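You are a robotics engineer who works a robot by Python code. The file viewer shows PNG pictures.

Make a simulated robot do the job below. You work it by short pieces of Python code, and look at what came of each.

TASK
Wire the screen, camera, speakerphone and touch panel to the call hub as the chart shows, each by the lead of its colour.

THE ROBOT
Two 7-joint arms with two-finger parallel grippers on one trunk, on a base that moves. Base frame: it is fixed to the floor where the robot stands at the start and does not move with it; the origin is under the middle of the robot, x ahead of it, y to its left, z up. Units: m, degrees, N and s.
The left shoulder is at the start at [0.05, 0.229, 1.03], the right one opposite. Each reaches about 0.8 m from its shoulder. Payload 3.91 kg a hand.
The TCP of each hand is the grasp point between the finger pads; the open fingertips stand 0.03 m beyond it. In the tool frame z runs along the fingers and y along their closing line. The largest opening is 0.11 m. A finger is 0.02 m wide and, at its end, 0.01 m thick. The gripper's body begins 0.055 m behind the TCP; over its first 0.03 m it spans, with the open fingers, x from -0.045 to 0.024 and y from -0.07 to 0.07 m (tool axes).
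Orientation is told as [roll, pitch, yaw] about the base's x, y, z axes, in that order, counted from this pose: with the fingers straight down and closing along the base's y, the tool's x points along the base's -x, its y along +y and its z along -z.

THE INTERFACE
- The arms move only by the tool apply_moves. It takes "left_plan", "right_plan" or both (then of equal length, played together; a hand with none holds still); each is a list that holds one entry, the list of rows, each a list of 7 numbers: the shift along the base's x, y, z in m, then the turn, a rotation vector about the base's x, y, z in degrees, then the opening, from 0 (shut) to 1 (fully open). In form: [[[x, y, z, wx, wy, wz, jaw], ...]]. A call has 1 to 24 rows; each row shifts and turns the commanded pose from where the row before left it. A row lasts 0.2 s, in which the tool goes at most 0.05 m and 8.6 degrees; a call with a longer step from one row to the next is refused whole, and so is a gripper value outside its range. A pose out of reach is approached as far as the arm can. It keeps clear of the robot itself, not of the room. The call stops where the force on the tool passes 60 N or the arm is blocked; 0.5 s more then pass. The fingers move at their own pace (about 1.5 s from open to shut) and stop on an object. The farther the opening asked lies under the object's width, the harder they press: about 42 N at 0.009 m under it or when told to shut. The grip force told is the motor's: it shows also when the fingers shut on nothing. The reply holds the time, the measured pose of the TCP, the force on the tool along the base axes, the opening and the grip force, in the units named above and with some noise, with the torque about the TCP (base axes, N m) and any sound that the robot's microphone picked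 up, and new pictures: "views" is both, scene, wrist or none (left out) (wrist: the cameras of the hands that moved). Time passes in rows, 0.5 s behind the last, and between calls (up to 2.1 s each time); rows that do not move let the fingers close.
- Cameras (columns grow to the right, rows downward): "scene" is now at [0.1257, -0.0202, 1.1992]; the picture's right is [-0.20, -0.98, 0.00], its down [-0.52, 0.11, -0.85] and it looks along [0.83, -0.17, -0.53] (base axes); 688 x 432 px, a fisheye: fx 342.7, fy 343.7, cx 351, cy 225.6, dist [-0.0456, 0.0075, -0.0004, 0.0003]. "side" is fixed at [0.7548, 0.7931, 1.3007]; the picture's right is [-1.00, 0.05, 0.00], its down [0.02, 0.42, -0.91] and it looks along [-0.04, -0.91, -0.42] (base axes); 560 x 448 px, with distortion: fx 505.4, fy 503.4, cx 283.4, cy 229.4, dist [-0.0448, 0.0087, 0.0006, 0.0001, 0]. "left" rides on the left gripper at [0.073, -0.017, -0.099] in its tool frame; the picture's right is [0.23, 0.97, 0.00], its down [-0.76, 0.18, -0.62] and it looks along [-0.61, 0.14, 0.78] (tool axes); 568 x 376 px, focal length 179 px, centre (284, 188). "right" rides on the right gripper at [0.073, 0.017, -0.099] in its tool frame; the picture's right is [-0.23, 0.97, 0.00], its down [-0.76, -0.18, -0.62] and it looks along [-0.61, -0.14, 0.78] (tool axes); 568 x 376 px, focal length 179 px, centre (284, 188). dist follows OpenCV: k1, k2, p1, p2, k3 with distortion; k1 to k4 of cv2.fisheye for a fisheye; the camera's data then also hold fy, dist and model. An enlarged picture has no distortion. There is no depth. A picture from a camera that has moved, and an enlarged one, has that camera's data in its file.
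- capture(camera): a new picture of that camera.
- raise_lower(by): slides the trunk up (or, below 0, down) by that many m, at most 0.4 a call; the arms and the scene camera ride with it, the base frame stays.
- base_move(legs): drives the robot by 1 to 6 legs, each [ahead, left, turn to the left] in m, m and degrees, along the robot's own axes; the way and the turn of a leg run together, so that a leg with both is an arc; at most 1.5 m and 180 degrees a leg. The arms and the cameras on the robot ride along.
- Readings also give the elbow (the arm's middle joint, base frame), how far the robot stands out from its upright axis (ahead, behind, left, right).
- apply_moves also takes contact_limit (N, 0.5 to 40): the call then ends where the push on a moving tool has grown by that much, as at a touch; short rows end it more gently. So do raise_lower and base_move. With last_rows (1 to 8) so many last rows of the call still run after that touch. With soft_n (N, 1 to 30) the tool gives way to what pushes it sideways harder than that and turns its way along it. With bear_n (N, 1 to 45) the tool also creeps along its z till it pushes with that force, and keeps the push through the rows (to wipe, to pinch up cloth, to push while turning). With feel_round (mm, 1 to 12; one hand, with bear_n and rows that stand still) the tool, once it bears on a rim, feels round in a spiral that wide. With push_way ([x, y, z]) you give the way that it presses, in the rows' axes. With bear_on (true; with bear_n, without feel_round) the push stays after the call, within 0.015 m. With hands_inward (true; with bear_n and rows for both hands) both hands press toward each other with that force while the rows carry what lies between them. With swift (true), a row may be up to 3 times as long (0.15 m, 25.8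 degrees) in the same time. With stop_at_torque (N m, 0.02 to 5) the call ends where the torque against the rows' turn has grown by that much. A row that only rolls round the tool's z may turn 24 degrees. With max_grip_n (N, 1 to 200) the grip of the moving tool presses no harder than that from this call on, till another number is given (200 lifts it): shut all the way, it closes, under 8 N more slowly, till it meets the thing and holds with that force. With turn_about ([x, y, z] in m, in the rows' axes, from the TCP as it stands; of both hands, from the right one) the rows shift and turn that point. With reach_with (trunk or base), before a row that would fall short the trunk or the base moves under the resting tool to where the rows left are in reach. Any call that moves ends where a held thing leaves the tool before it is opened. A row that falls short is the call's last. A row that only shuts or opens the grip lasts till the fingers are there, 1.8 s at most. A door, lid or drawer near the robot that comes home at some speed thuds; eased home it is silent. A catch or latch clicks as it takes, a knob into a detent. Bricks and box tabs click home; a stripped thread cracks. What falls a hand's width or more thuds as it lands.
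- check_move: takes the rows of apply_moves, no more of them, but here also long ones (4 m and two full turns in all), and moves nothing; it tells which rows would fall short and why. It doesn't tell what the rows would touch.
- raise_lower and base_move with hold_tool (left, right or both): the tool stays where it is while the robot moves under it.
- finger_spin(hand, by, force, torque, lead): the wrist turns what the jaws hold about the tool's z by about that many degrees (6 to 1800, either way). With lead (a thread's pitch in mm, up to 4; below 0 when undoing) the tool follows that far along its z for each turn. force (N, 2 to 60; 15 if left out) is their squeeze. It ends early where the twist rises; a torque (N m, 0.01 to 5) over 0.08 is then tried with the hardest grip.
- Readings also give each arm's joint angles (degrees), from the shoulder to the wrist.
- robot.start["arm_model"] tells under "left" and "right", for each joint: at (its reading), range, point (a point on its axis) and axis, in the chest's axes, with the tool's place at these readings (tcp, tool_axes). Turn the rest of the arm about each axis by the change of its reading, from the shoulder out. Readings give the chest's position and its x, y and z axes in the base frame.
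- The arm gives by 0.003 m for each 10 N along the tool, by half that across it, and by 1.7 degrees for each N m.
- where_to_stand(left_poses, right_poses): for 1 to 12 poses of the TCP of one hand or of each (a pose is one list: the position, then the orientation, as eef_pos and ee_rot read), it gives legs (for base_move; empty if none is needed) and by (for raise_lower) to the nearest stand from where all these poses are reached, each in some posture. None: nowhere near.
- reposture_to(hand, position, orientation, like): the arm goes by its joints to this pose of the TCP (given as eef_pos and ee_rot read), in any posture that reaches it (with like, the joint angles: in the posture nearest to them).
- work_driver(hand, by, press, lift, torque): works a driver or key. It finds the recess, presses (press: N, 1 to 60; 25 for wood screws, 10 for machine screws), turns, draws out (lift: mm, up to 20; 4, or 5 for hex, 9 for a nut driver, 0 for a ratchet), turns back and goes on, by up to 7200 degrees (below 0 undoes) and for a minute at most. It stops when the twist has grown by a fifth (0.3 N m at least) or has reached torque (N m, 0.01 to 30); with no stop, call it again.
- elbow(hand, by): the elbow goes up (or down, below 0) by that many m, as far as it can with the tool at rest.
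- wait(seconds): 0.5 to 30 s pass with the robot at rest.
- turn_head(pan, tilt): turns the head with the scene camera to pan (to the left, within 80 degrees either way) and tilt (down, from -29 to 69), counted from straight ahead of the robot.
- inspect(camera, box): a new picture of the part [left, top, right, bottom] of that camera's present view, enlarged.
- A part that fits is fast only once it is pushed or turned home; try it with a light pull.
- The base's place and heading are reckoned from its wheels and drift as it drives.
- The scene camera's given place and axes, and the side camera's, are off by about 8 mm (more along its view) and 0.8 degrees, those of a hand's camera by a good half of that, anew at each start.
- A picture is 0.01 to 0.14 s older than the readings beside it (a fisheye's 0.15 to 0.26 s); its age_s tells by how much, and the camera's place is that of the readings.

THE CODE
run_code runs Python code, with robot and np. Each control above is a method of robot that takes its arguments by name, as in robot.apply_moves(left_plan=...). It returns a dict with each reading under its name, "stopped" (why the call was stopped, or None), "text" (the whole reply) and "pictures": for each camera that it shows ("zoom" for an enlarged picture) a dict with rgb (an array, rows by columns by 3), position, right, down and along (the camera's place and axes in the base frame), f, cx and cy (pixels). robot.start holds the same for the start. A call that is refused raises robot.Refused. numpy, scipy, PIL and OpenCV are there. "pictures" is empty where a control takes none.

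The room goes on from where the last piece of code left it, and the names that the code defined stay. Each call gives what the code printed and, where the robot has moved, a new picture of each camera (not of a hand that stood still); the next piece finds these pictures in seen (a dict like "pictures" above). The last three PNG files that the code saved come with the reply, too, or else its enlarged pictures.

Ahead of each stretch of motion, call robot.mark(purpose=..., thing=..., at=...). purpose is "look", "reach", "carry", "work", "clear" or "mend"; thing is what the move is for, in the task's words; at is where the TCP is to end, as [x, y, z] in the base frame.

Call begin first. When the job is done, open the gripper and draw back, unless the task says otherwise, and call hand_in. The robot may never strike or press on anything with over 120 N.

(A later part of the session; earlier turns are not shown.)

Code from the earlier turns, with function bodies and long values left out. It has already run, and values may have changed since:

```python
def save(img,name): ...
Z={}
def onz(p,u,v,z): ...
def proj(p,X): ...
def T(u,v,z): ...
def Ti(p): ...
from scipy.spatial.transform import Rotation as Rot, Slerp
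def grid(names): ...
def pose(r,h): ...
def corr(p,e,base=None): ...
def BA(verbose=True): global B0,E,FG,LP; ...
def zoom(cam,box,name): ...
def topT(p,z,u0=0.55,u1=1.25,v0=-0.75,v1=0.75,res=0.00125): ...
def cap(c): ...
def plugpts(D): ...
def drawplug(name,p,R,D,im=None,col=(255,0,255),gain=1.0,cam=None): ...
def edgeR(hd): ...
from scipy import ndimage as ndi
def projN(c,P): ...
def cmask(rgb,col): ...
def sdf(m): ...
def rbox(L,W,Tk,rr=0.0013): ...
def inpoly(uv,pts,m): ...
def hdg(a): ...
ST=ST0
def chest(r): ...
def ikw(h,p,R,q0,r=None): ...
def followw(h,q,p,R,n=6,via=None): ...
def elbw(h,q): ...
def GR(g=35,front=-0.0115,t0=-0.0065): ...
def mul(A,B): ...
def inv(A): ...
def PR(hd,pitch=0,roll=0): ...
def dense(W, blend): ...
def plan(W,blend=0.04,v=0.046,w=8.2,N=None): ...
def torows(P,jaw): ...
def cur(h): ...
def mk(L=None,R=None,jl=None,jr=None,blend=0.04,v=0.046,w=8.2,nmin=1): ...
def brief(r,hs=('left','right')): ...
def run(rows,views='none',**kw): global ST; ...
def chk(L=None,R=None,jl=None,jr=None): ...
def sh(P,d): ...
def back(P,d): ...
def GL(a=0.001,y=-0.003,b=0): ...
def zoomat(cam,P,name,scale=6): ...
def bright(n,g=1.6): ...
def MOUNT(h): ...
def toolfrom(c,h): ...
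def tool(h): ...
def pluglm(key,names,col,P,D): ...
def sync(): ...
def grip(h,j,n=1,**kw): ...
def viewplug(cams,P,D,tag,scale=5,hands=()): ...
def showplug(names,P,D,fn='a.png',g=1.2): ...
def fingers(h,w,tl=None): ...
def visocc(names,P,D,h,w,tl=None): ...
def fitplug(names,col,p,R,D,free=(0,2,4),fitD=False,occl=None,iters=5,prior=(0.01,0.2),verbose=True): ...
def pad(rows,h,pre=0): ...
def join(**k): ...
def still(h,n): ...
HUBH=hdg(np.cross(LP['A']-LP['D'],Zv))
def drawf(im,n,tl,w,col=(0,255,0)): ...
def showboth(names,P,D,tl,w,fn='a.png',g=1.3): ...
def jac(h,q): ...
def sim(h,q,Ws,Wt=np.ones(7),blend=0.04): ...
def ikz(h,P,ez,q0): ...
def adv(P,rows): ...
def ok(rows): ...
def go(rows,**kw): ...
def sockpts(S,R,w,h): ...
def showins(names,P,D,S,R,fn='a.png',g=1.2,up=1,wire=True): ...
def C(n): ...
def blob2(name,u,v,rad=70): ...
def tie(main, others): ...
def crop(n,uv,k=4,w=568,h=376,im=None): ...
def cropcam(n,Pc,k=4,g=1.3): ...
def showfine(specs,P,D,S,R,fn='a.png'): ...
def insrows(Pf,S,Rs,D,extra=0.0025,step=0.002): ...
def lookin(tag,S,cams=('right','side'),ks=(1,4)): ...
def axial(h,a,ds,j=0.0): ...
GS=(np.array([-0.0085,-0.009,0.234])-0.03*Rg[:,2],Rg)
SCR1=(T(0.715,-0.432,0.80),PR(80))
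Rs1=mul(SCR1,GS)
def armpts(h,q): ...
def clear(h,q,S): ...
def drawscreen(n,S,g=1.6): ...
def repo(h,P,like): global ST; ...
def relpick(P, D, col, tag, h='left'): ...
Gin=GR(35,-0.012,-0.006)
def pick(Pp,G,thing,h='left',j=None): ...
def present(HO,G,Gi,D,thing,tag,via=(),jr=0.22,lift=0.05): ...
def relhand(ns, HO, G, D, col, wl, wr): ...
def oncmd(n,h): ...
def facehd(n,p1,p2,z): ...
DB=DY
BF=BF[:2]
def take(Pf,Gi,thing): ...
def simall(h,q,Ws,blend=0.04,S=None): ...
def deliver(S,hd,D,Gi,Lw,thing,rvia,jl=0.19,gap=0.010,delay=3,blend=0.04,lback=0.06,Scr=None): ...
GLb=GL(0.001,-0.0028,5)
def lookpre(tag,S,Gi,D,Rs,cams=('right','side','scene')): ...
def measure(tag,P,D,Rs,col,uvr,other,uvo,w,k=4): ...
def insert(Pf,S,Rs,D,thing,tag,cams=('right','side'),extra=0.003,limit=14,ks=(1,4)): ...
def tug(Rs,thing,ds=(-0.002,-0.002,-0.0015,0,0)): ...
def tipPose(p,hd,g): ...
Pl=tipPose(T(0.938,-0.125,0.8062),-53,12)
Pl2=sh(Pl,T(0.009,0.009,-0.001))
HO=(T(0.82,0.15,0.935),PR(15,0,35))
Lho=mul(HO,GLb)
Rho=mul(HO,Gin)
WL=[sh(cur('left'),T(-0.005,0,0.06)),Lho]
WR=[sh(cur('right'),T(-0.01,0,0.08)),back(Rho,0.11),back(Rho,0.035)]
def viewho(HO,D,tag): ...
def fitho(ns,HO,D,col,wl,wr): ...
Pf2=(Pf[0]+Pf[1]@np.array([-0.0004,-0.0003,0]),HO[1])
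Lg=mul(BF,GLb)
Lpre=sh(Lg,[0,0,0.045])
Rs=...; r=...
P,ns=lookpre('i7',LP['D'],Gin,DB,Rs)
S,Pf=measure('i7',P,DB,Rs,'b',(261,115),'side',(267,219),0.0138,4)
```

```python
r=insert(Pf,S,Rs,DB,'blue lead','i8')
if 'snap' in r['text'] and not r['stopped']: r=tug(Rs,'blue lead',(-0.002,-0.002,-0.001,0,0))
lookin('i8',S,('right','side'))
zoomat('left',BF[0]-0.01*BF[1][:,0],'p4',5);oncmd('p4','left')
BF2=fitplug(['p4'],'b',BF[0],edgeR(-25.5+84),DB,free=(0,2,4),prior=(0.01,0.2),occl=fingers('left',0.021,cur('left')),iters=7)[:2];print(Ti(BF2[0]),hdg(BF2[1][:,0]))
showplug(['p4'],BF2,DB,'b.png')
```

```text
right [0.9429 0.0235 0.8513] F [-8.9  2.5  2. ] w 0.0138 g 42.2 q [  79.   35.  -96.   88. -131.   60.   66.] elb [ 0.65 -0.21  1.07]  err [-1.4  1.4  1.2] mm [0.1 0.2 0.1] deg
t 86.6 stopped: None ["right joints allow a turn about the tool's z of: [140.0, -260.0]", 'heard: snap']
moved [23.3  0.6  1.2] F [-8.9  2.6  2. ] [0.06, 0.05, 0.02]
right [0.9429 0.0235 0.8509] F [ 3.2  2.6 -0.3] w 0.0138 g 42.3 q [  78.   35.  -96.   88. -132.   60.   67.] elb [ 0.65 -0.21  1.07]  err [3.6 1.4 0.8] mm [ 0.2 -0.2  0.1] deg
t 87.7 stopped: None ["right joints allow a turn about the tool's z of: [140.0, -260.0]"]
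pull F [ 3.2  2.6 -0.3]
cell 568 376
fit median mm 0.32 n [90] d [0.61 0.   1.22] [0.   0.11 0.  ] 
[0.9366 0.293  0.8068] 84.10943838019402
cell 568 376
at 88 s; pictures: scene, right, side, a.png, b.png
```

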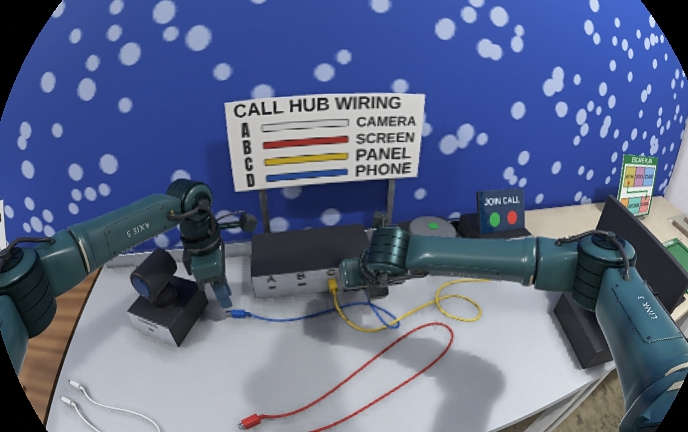

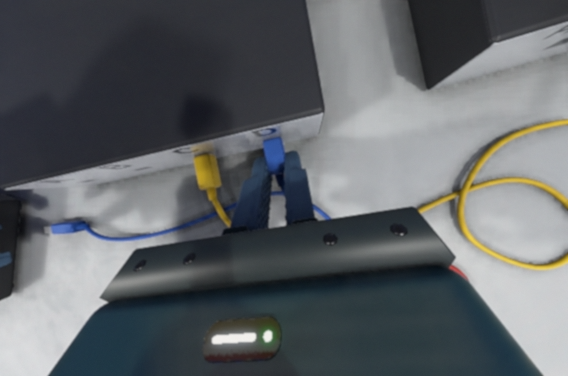

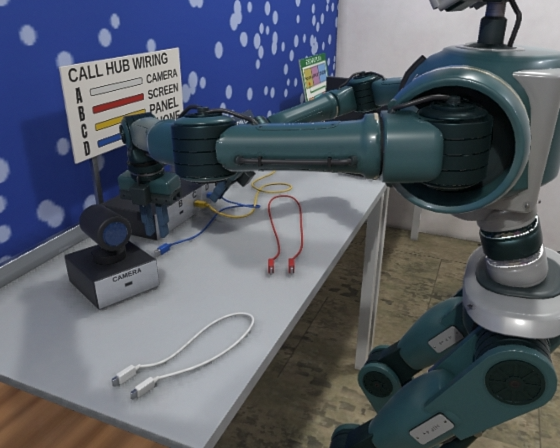

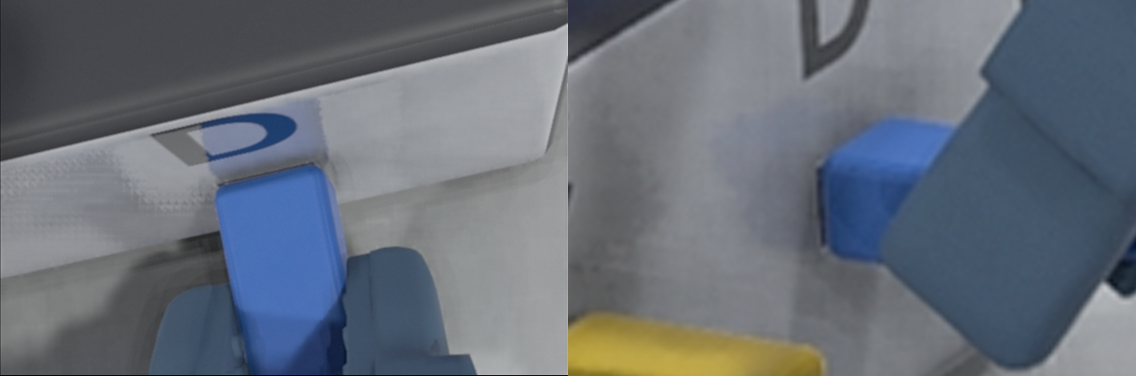

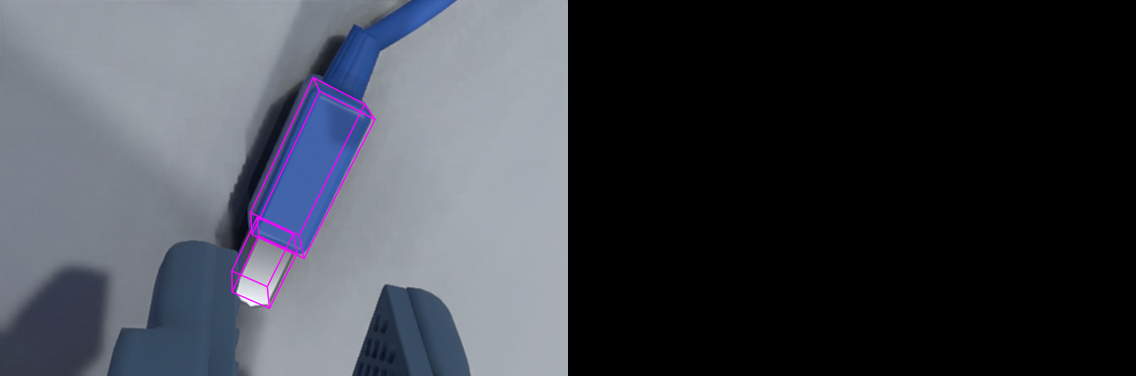

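```python
HO=(T(0.78,0.15,0.915),PR(15,0,35));Lho=mul(HO,GLb);Rho=mul(HO,Gin)
Lg=mul(BF2,GLb)
robot.mark(purpose='clear',thing='blue lead',at=list(back(cur('right'),0.06)[0]))
r=grip('right',0.22)
WR=[back(cur('right'),0.06),sh(back(Rho,0.12),T(0.04,-0.03,-0.02))]
q=simall('right',ST['right_joint angles'],WR,0.04,SCR1);print(sim('right',q,[back(Rho,0.035),Rho]))
robot.mark(purpose='reach',thing='blue lead',at=list(Lg[0]))
a=mk([sh(Lg,[0,0,0.022]),Lg],blend=0.01,v=0.018)['left'];b=mk(None,WR)['right']
r=go(join(left=a,right=b))
if r['stopped'] or np.linalg.norm(r['left_force'])>4: raise RuntimeError('touch')
r=grip('left',0.0)
zoom('scene',[300,270,450,380],'c6');zoom('side',[190,170,290,250],'c7');save(grid(['c6','c7']),'a.png')
```

```text
right [0.9431 0.0234 0.8509] F [-1.3  0.2  0.9] w 0.0236 g 0.1 q [  78.   35.  -96.   88. -132.   60.   67.] elb [ 0.65 -0.21  1.07]  err [3.8 1.3 0.8] mm [ 0.2 -0.2  0.1] deg
t 88.7 stopped: None ["right joints allow a turn about the tool's z of: [140.0, -260.0]"]
right end q [  82.   75.  -84.  136. -101.   43.   62.] margin 8 j6min 43 screen clearance 0.048 elbow [ 0.49 -0.34  1.12]
(array([  73.1405,   51.154 ,  -87.4274,  130.7088, -130.9041,   47.0321,   86.9314]), np.float64(7.335027984238906), np.float64(43.13576584113949))
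left [0.9363 0.2945 0.8334] F [ 0.  -0.3  0.5] w 0.0207 g 0.0 q [ 82.  14. -97.  49. -86.  76. -62.] elb [0.69 0.46 1.09]  err [-0.7 -2.1 -0.5] mm [ 0.2  0.1 -0.1] deg
right [0.7356 0.0269 0.9906] F [0.1 0.  0. ] w 0.0236 g 0.0 q [  79.   74.  -81.  136. -101.   44.   62.] elb [ 0.49 -0.34  1.11]  err [ 0.8 -0.9 -0.1] mm [-0.   0.1 -0. ] deg
t 91.4 stopped: None ["left joints allow a turn about the tool's z of: [110.0, -230.0]", "right joints allow a turn about the tool's z of: [110.0, -230.0]"]
left [0.9363 0.2945 0.8334] F [ 0.2 -0.2 -0.4] w 0.0105 g 41.7 q [ 82.  14. -97.  49. -86.  76. -62.] elb [0.69 0.46 1.09]  err [-0.7 -2.1 -0.5] mm [ 0.2  0.1 -0.1] deg
t 92.0 stopped: None ["left joints allow a turn about the tool's z of: [110.0, -230.0]"]
cell 688 688
at 92 s; pictures: scene, right, left, side, a.png
```

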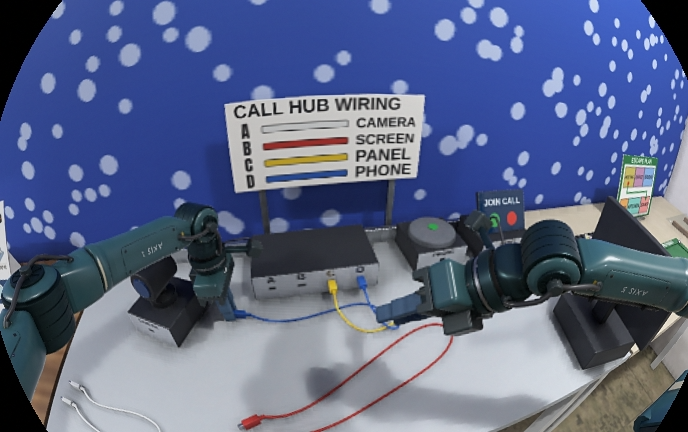

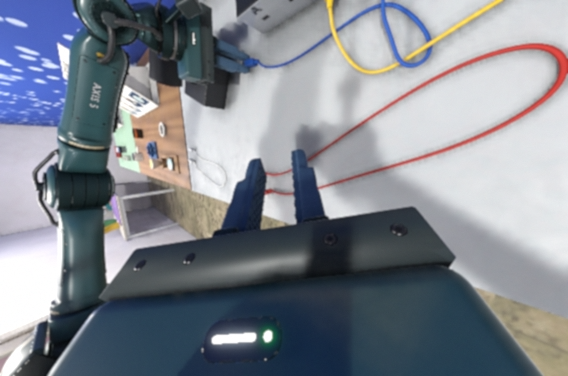

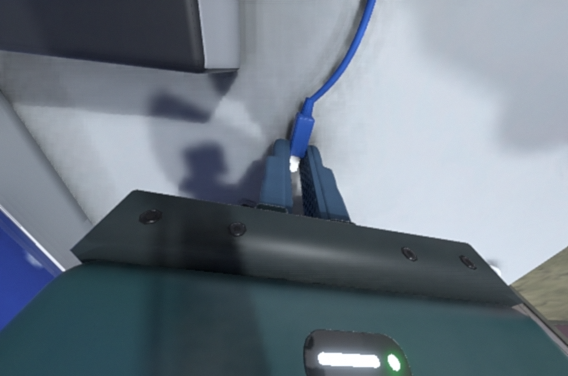

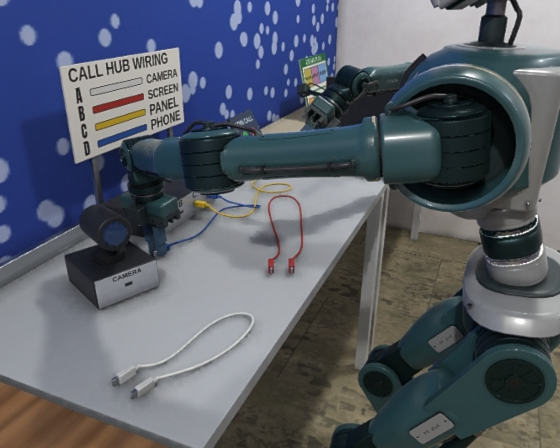

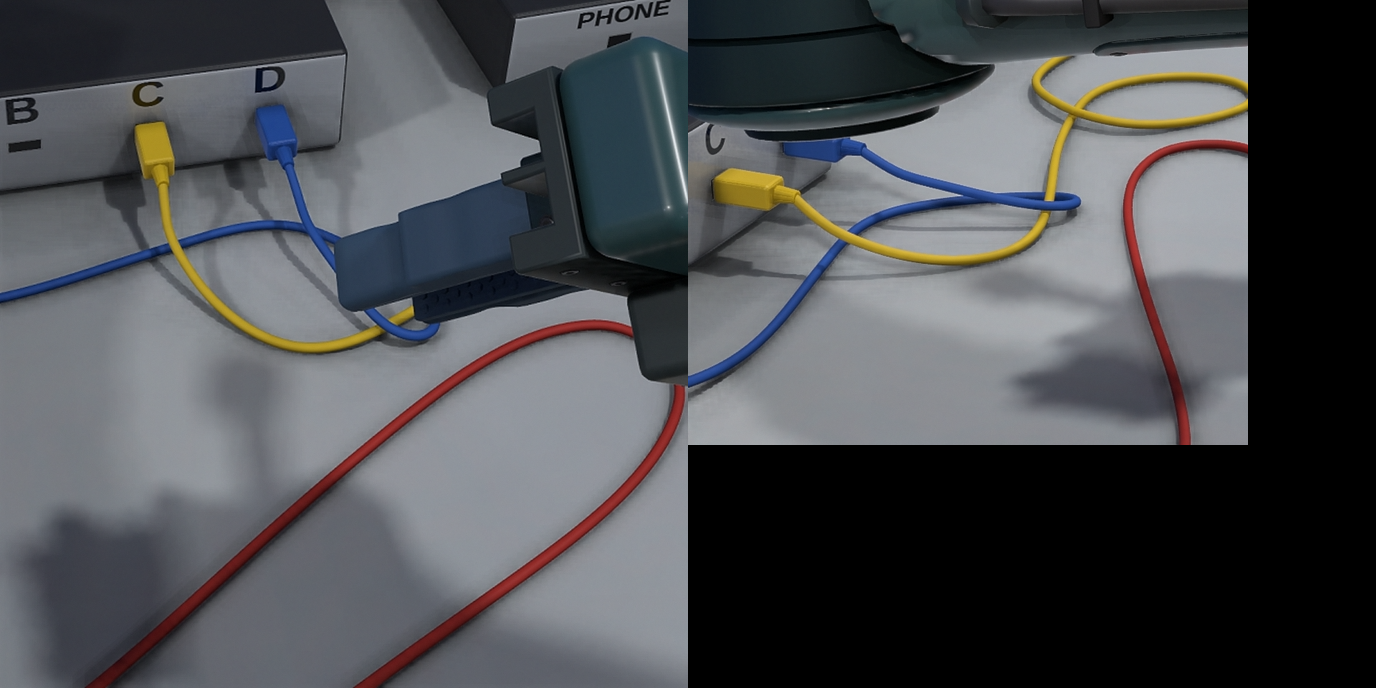

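```python
HO=(T(0.79,0.13,0.915),PR(15,0,35));Lho=mul(HO,GLb);Rho=mul(HO,Gin)
WL=[sh(cur('left'),T(-0.015,0,0.06)),sh(Lho,T(0.04,0.07,0.0))[:1]+(Slerp([0,1],Rot.from_matrix([cur('left')[1],Lho[1]]))(0.55).as_matrix(),),Lho];WR=[back(Rho,0.09),back(Rho,0.035)]
simall('left',ST['left_joint angles'],WL);simall('right',ST['right_joint angles'],WR,0.04,SCR1)
robot.mark(purpose='carry',thing='blue lead',at=list(Lho[0]))
r=go(mk(WL,WR,blend=0.05))
ns=viewho(HO,DB,'h6');Pf=fitho(ns,HO,DB,'b',0.0106,0.0242)
```

```text
left end q [  72.   36.  -85.  105.  -87.   35. -109.] margin 36 j6min 35 screen clearance 9 elbow [0.64 0.58 1.05]
right end q [  74.   61.  -84.  134. -121.   45.   78.] margin 5 j6min 44 screen clearance 0.044 elbow [ 0.55 -0.31  1.09]
left [0.7867 0.1522 0.9297] F [ 0.3 -0.3 -0.5] w 0.0105 g 41.6 q [  72.   36.  -85.  105.  -87.   36. -109.] elb [0.64 0.58 1.05]  err [-1.  -0.2 -0.8] mm [-0.2 -0.1 -0.1] deg
right [0.7408 0.0879 0.9519] F [-0.2 -0.2 -0.1] w 0.0236 g 0.0 q [  77.   61.  -87.  134. -121.   45.   79.] elb [ 0.56 -0.31  1.09]  err [-0.7 -1.1 -1.8] mm [-0.   0.1 -0. ] deg
t 95.0 stopped: None ["left joints allow a turn about the tool's z of: [60.0, -360.0]", "right joints allow a turn about the tool's z of: [100.0, -300.0]"]
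fit median mm 0.14 n [68, 63] d [-0.    2.48  0.51] [0.15 0.07 0.12] 
fit median mm 0.13 n [62] d [-0.05  0.08  0.  ] [0.   0.   0.19] 
against plan [-0.05  2.56  0.51] [0.15 0.07 0.31]
at 95 s; pictures: scene, right, left, side, a.png
```

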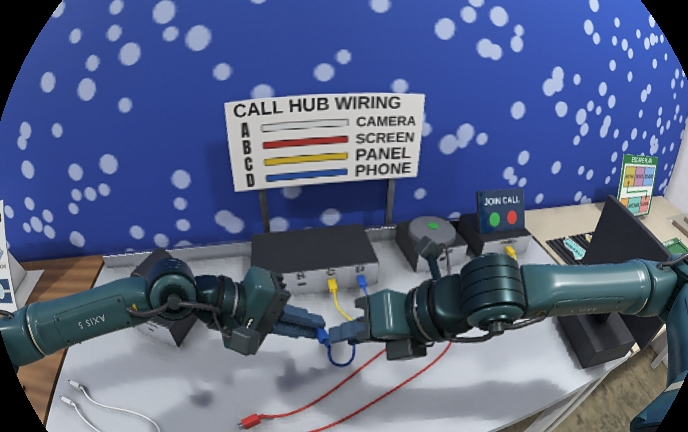

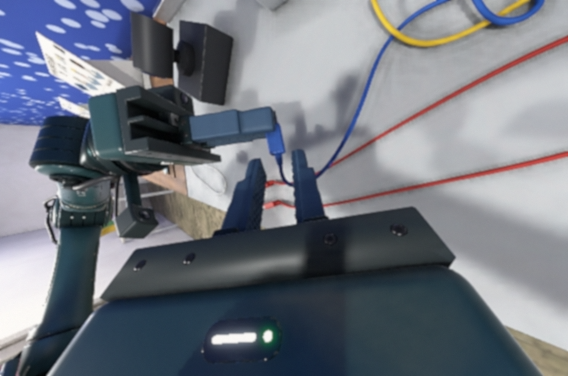

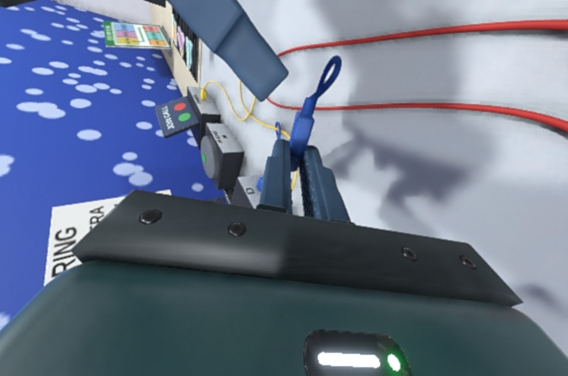

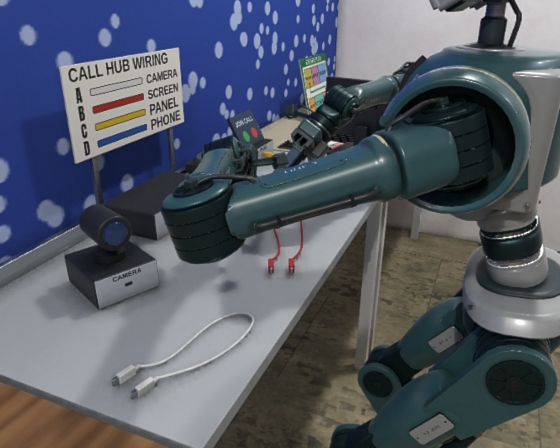

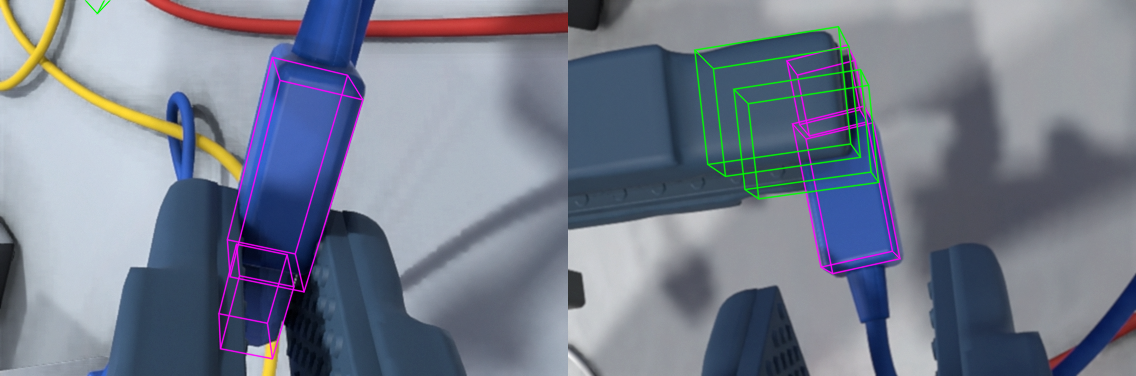

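```python
Pf2=(Pf[0]+Pf[1]@np.array([0.0,-0.0003,0]),HO[1])
r=take(Pf2,Gin,'blue lead')
if not 0.0125<r['right_width']<0.0145: raise RuntimeError('grip')
print(Ti(LP['phone']))
r,Rs=deliver(T(1.002,-0.1745,0.8318),3.4,DB,Gin,[],'blue lead',[(-0.175,0.13,0.05),(-0.05,0.0,0.03)],Scr=SCR1,lback=0.07,blend=0.06)
P,ns=lookpre('i9',LP['phone'],Gin,DB,Rs,('right','left','scene','side'))
```

```text
right [0.7564 0.11   0.9312] F [-0.4  0.4 -0.2] w 0.0236 g 0.0 q [  74.   55.  -87.  130. -126.   45.   82.] elb [ 0.58 -0.29  1.07]  err [ 0.3 -1.5 -0.7] mm [-0.2  0.1 -0.2] deg
t 96.0 stopped: None ["right joints allow a turn about the tool's z of: [140.0, -310.0]"]
right [0.7564 0.1095 0.9309] F [ 0.6 -0.8  0.3] w 0.0137 g 42.0 q [  74.   55.  -87.  130. -126.   45.   82.] elb [ 0.58 -0.29  1.07]  err [ 0.3 -2.  -1. ] mm [-0.2  0.2 -0.2] deg
t 96.6 stopped: None ["right joints allow a turn about the tool's z of: [140.0, -310.0]"]
left F [0.0, 1.1, -0.5]
[ 1.0008 -0.1742  0.832 ]
left end q [  74.   47.  -80.  112.  -78.   41. -114.] margin 32 j6min 36 screen clearance 9 elbow [0.6  0.62 1.07]
right end q [  78.   58.  -95.   84. -115.   43.   35.] margin 11 j6min 43 screen clearance 0.045 elbow [ 0.57 -0.3   1.09]
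left [0.7865 0.1522 0.9294] F [ 0.5  0.2 -0.5] w 0.0208 g 0.0 q [  72.   36.  -85.  105.  -87.   36. -109.] elb [0.64 0.58 1.05]  err [-1.3 -0.1 -1.1] mm [-0.   0.1 -0.1] deg
t 97.2 stopped: None ["left joints allow a turn about the tool's z of: [60.0, -360.0]"]
left [0.7785 0.2086 0.9697] F [-0.2 -0.5 -0.6] w 0.0208 g 0.0 q [  75.   47.  -81.  112.  -78.   40. -114.] elb [0.6  0.62 1.07]  err [-0.3 -0.5 -0.8] mm [0.1 0.2 0.1] deg
right [ 0.9418 -0.1787  0.8503] F [0.3 1.2 0. ] w 0.0137 g 42.6 q [  78.   58.  -96.   84. -114.   43.   35.] elb [ 0.57 -0.3   1.09]  err [-0.9 -0.6 -0.1] mm [-0.   0.2  0.1] deg
t 100.5 stopped: None ["left joints allow a turn about the tool's z of: [60.0, -360.0]", "right joints allow a turn about the tool's z of: [140.0, -220.0]"]
cell 688 688
i9right socket at [278. 138.]
i9left socket at [282. 200.]
i9scene socket at [322. 320.]
i9side socket at [267. 221.]
at 100 s; pictures: scene, right, left, side, a.png
```

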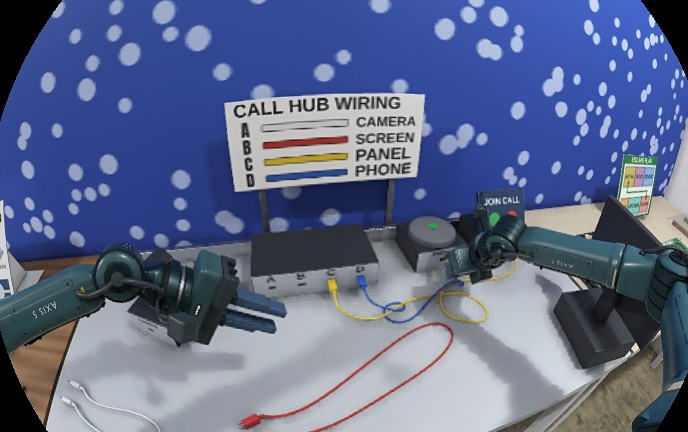

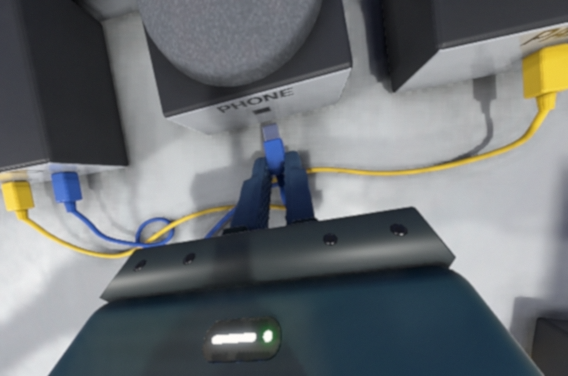

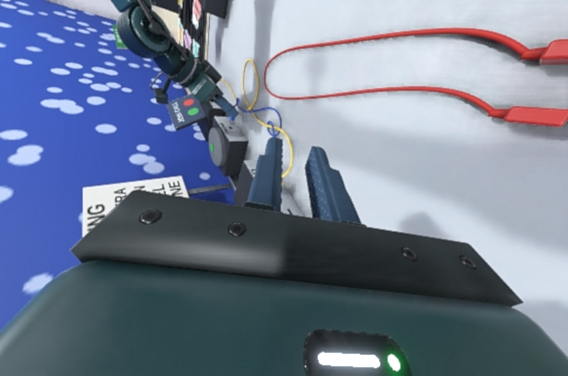

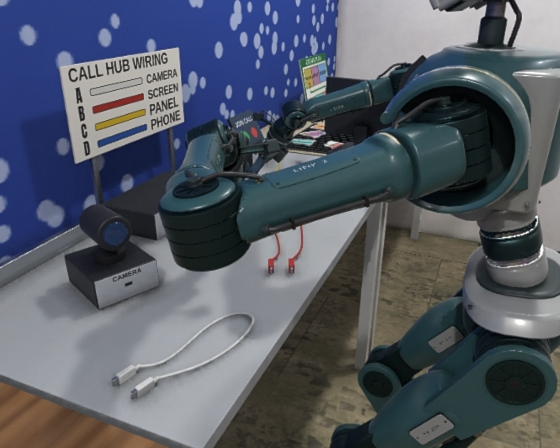

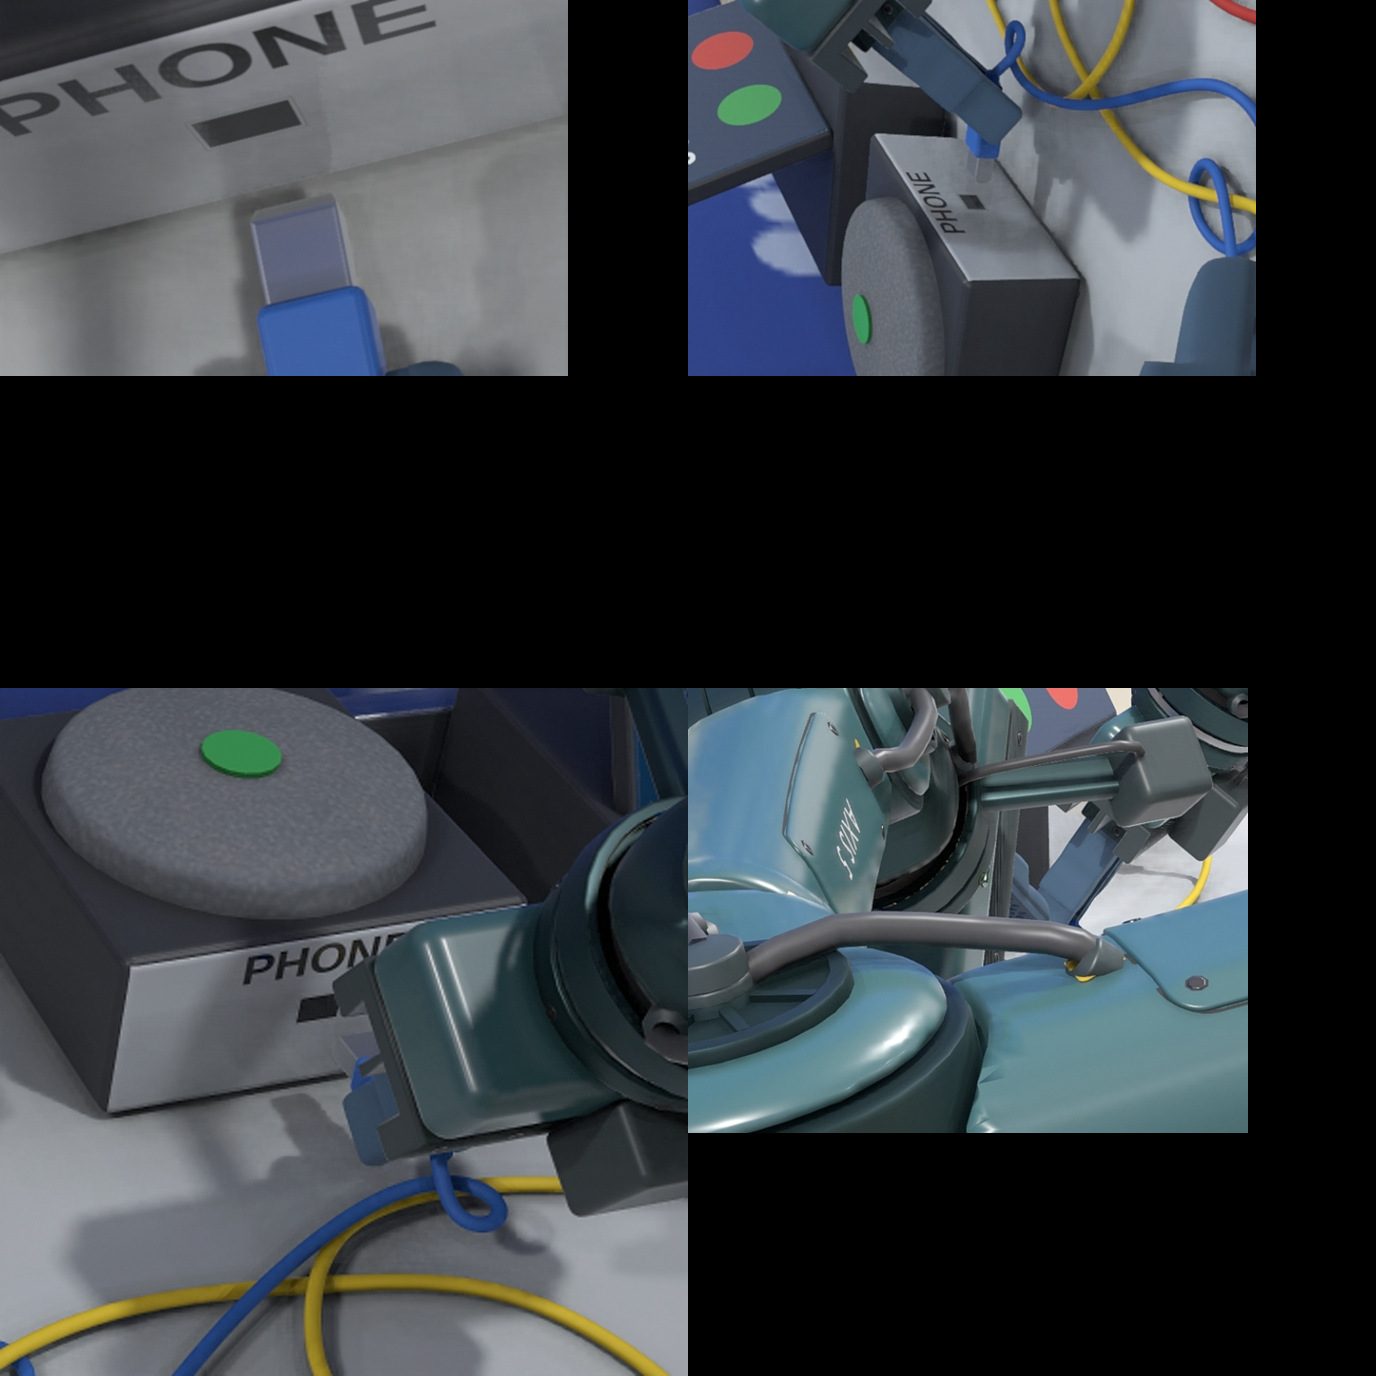

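```python
S,Pf=measure('i9',P,DB,Rs,'b',(246,124),'left',(283,202),0.0137,4)
```

```text
i9right blob 2648 247.6 123.4
i9left blob 252 284.1 201.6
socket [ 1.003  -0.1707  0.8332] shifts [array([ 3. , -0.1,  1.3])]
fit median mm 0.13 n [52, 19] d [-0.91  0.1  -0.94] [0.01 0.11 0.01] 
plug in socket frame [-24.08  -3.62  -2.31] [0.01 0.11 0.01]
cell 568 376
at 100 s; pictures: a.png
```

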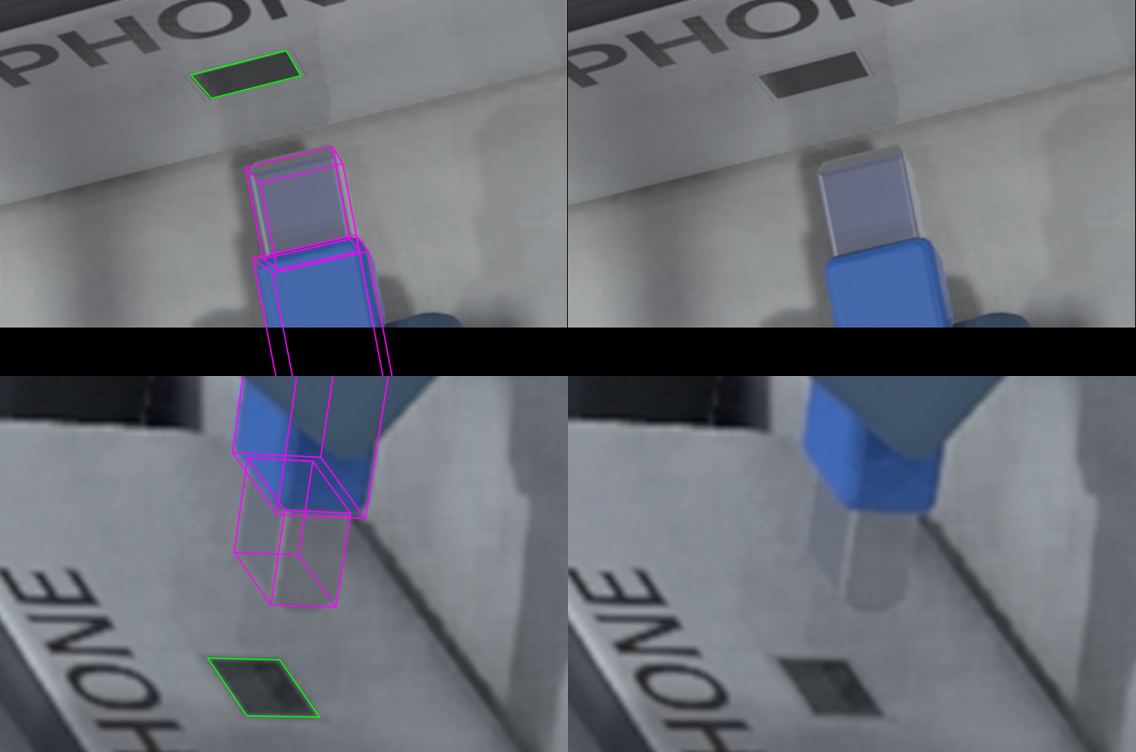

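```python
def bias(Pf,Rs,y=-0.0004,z=0.0): return (Pf[0]+Rs@np.array([0,y,z]),Pf[1])
r=insert(bias(Pf,Rs),S,Rs,DB,'blue lead','i10')
if 'snap' in r['text'] and not r['stopped']: r=tug(Rs,'blue lead',(-0.002,-0.002,-0.001,0,0))
lookin('i10',S,('right','left'))
save(topT(cap('scene'),0.802,u0=0.6,u1=1.1,v0=-0.6,v1=0.3,res=0.0008),'b.png')
```

```text
right [ 0.9658 -0.1741  0.854 ] F [-12.1  -1.7   2.2] w 0.0137 g 42.2 q [  79.   53.  -95.   77. -111.   44.   31.] elb [ 0.59 -0.28  1.08]  err [-3.7 -1.7  1.3] mm [-0.2  0.6 -0.2] deg
t 103.4 stopped: None ["right joints allow a turn about the tool's z of: [150.0, -210.0]", 'heard: snap']
moved [23.3  2.6  3.6] F [-12.1  -0.9   2.2] [0.03, 0.09, 0.01]
right [ 0.9657 -0.1741  0.8537] F [-0.6 -1.1  0.1] w 0.0137 g 42.5 q [  78.   54.  -95.   78. -112.   44.   32.] elb [ 0.59 -0.29  1.09]  err [ 1.2 -1.4  1. ] mm [-0.2 -0.  -0. ] deg
t 104.5 stopped: None ["right joints allow a turn about the tool's z of: [150.0, -210.0]"]
pull F [-0.7 -1.   0.1]
cell 568 376
at 105 s; pictures: scene, right, side, a.png, b.png
```

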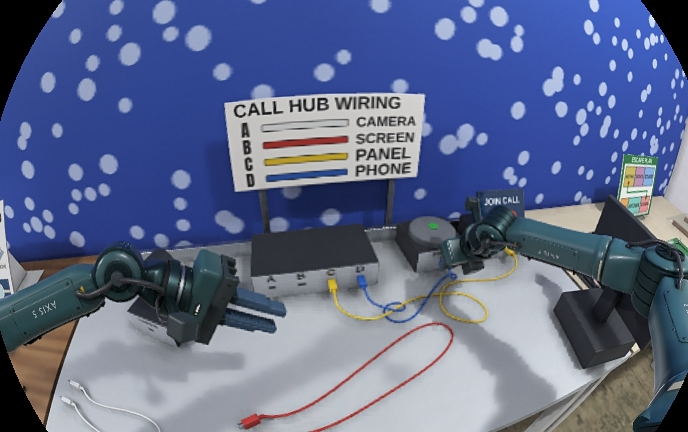

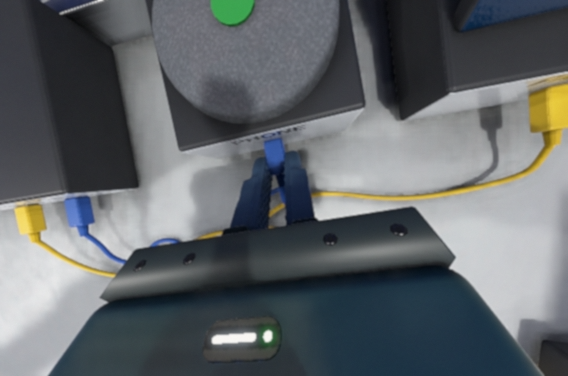

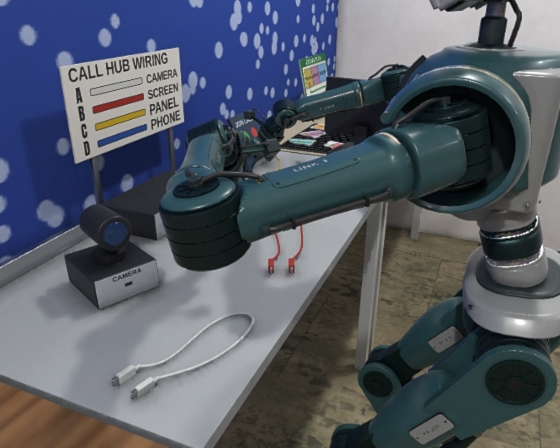

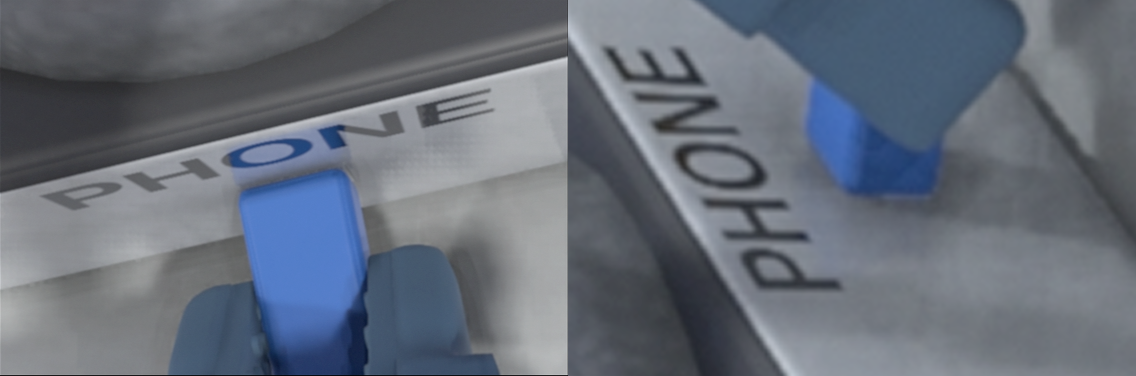

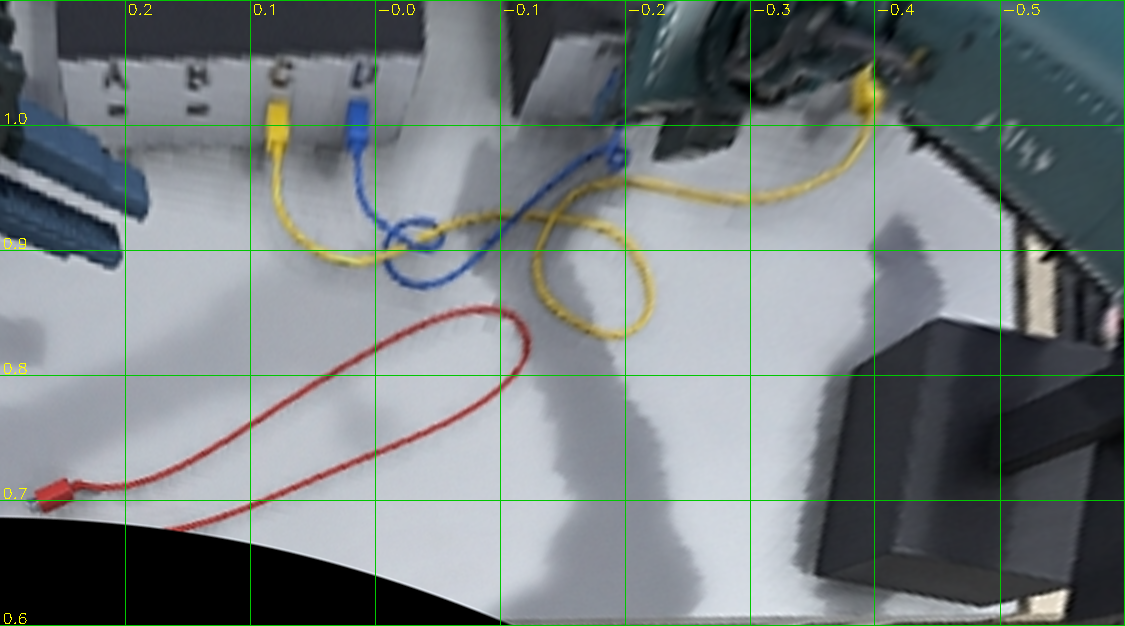

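```python
r=tug(Rs,'blue lead',(-0.0015,0,0))
zoom('right',[330,70,568,230],'c8');oncmd('c8','right');zoom('scene',[455,235,535,300],'c9')
m2=ndi.distance_transform_edt(cmask(Z['c9']['rgb'],'y'));mk8=cmask(Z['c8']['rgb'],'y')
for x in range(40,500,40):
    ys=np.nonzero(mk8[120:,x])[0]
    if len(ys)==0: continue
    y=ys[ys>ys.max()-25].mean()+120;best=[]
    for z in np.arange(0.80,0.835,0.0005):
        u,v=proj(C('c9'),onz(C('c8'),x,y,z));best.append((ndi.map_coordinates(m2,[[v],[u]],order=1)[0],z))
    print(Ti(onz(C('c8'),x,y,max(best)[1])),round(max(best)[0],1))
zoom('scene',[545,185,688,375],'t5');zoom('side',[310,70,400,190],'t6')
save(grid([drawscreen('t5',SCR1),drawscreen('t6',SCR1)]),'a.png')
```

```text
right [ 0.9656 -0.174   0.8535] F [ 3.7 -3.6 -0.4] w 0.0137 g 41.7 q [  78.   54.  -95.   78. -113.   43.   32.] elb [ 0.59 -0.29  1.09]  err [ 2.5 -1.2  0.8] mm [-0.1 -0.2 -0.3] deg
t 105.2 stopped: None ["right joints allow a turn about the tool's z of: [150.0, -210.0]"]
pull F [ 3.5 -3.9 -0.4]
[ 0.9471 -0.2249  0.804 ] 6.5
[ 0.9436 -0.2399  0.8035] 5.9
[ 0.9404 -0.2545  0.8035] 6.5
[ 0.9383 -0.2688  0.8035] 6.0
[ 0.9372 -0.2831  0.803 ] 6.5
[ 0.9372 -0.2967  0.8035] 6.1
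[ 0.9377 -0.3098  0.804 ] 6.7
[ 0.9393 -0.3223  0.805 ] 6.3
[ 0.9408 -0.3331  0.8075] 6.3
[ 0.9433 -0.3427  0.8105] 6.4
[ 0.9462 -0.3517  0.8135] 6.2
[ 0.9515 -0.3601  0.8165] 6.4
cell 688 688
at 105 s; pictures: scene, side, a.png
```

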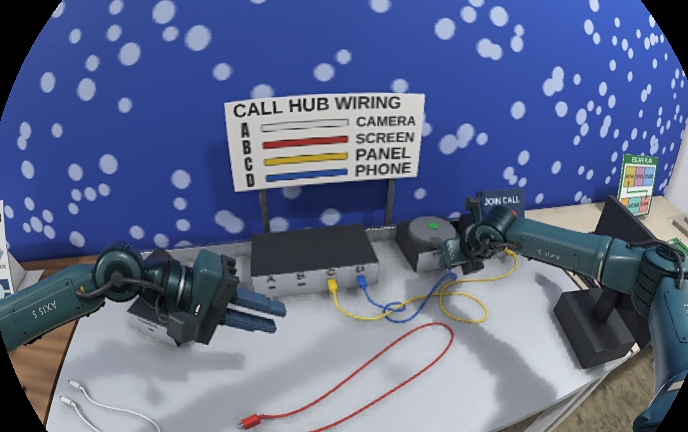

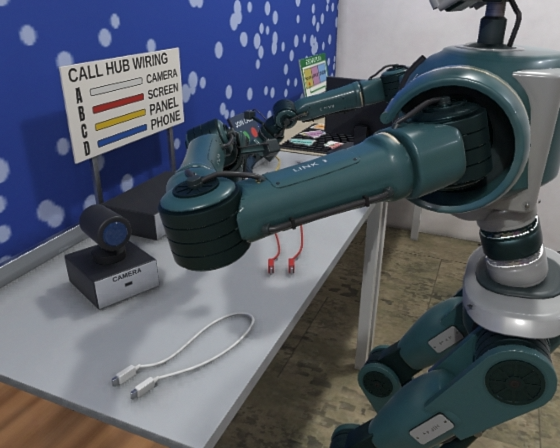

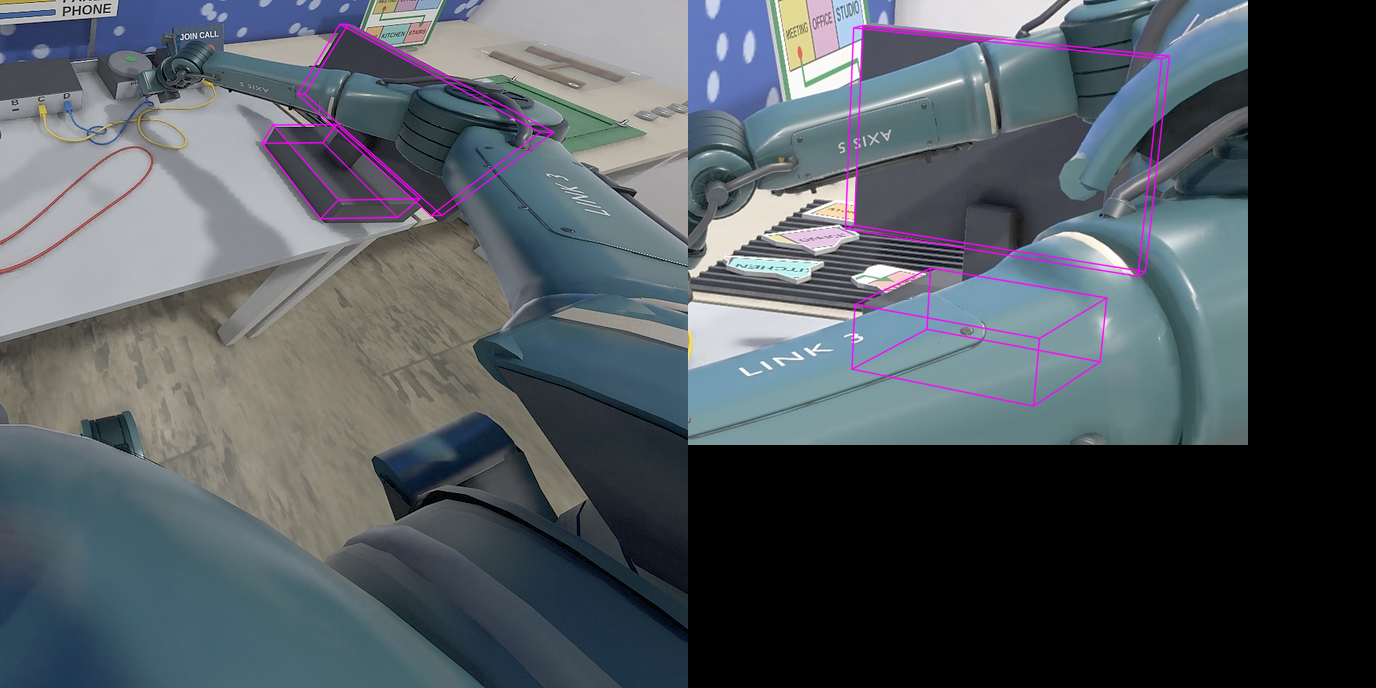

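```python
zoomat('scene',T(0.70,0.25,0.81),'q1',5)
DR=(0.027,0.0195,0.0108,0.010,0.014,0.0045)
RF=fitplug(['l3','r4','hr','sr','q1'],'r',T(0.693,0.266,0.8095),edgeR(-25.5+114),DR,free=(0,1,2,4),fitD=True,iters=6);print(Ti(RF[0]),hdg(RF[1][:,0]),RF[2])
DR=RF[2];RF=RF[:2]
RN=fitplug(['l3','r4','hr','sr'],'r',T(0.657,0.25,0.8095),edgeR(-25.5+114),DR,free=(0,1,2,4),iters=6)[:2];print(Ti(RN[0]),hdg(RN[1][:,0]))
for n in['l3','r4','hr','q1']: Z['o'+n]=dict(rgb=drawplug(n,*RN,DR,im=drawplug(n,*RF,DR)))
save(grid(['ol3','or4']),'a.png');save(grid(['ohr','oq1']),'b.png')
c0=cur('right')
WR=[back(c0,0.06),(T(0.80,-0.25,1.10),back(Rs1,0.1)[1]),sh(back(Rs1,0.10),T(0,0.03,0.01)),back(Rs1,0.06)]
q=simall('right',ST['right_joint angles'],WR,0.06,SCR1)
SCR2=(T(0.8625,-0.333,0.80),PR(-1.5));Rs2=mul(SCR2,GS)
print(sim('right',q,[Rs1,sh(Rs1,[0,0,.03]),sh(Rs2,T(-0.03,0,.03)),Rs2]))
```

```text
fit median mm 0.29 n [60, 72, 63, 86, 84] d [ 0.58 -0.83 -0.24] [0.   0.34 0.  ] [27.1 19.2  9.9]
[0.6925 0.2664 0.8087] 114.34080867618323 (np.float64(0.027091002626233287), np.float64(0.01916434377010064), np.float64(0.009934400275310404), 0.01, 0.014, 0.0045)
fit median mm 0.31 n [65, 78, 62, 84] d [ 0.13 -0.81 -0.26] [ 0.   -0.26  0.  ] 
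[0.6567 0.25   0.8087] 113.7358826849943
cell 568 376
cell 688 688
right end q [111. 104. -77.  95. -93.  93.   0.] margin 14 j6min 43 screen clearance 0.048 elbow [ 0.34 -0.36  1.11]
(array([  99.9473,   57.7032,  -87.3623,   74.1699, -118.0579,  109.8087,  100.3255]), np.float64(1.859191479189704), np.float64(83.53343579591558))
at 105 s; pictures: a.png, b.png
```

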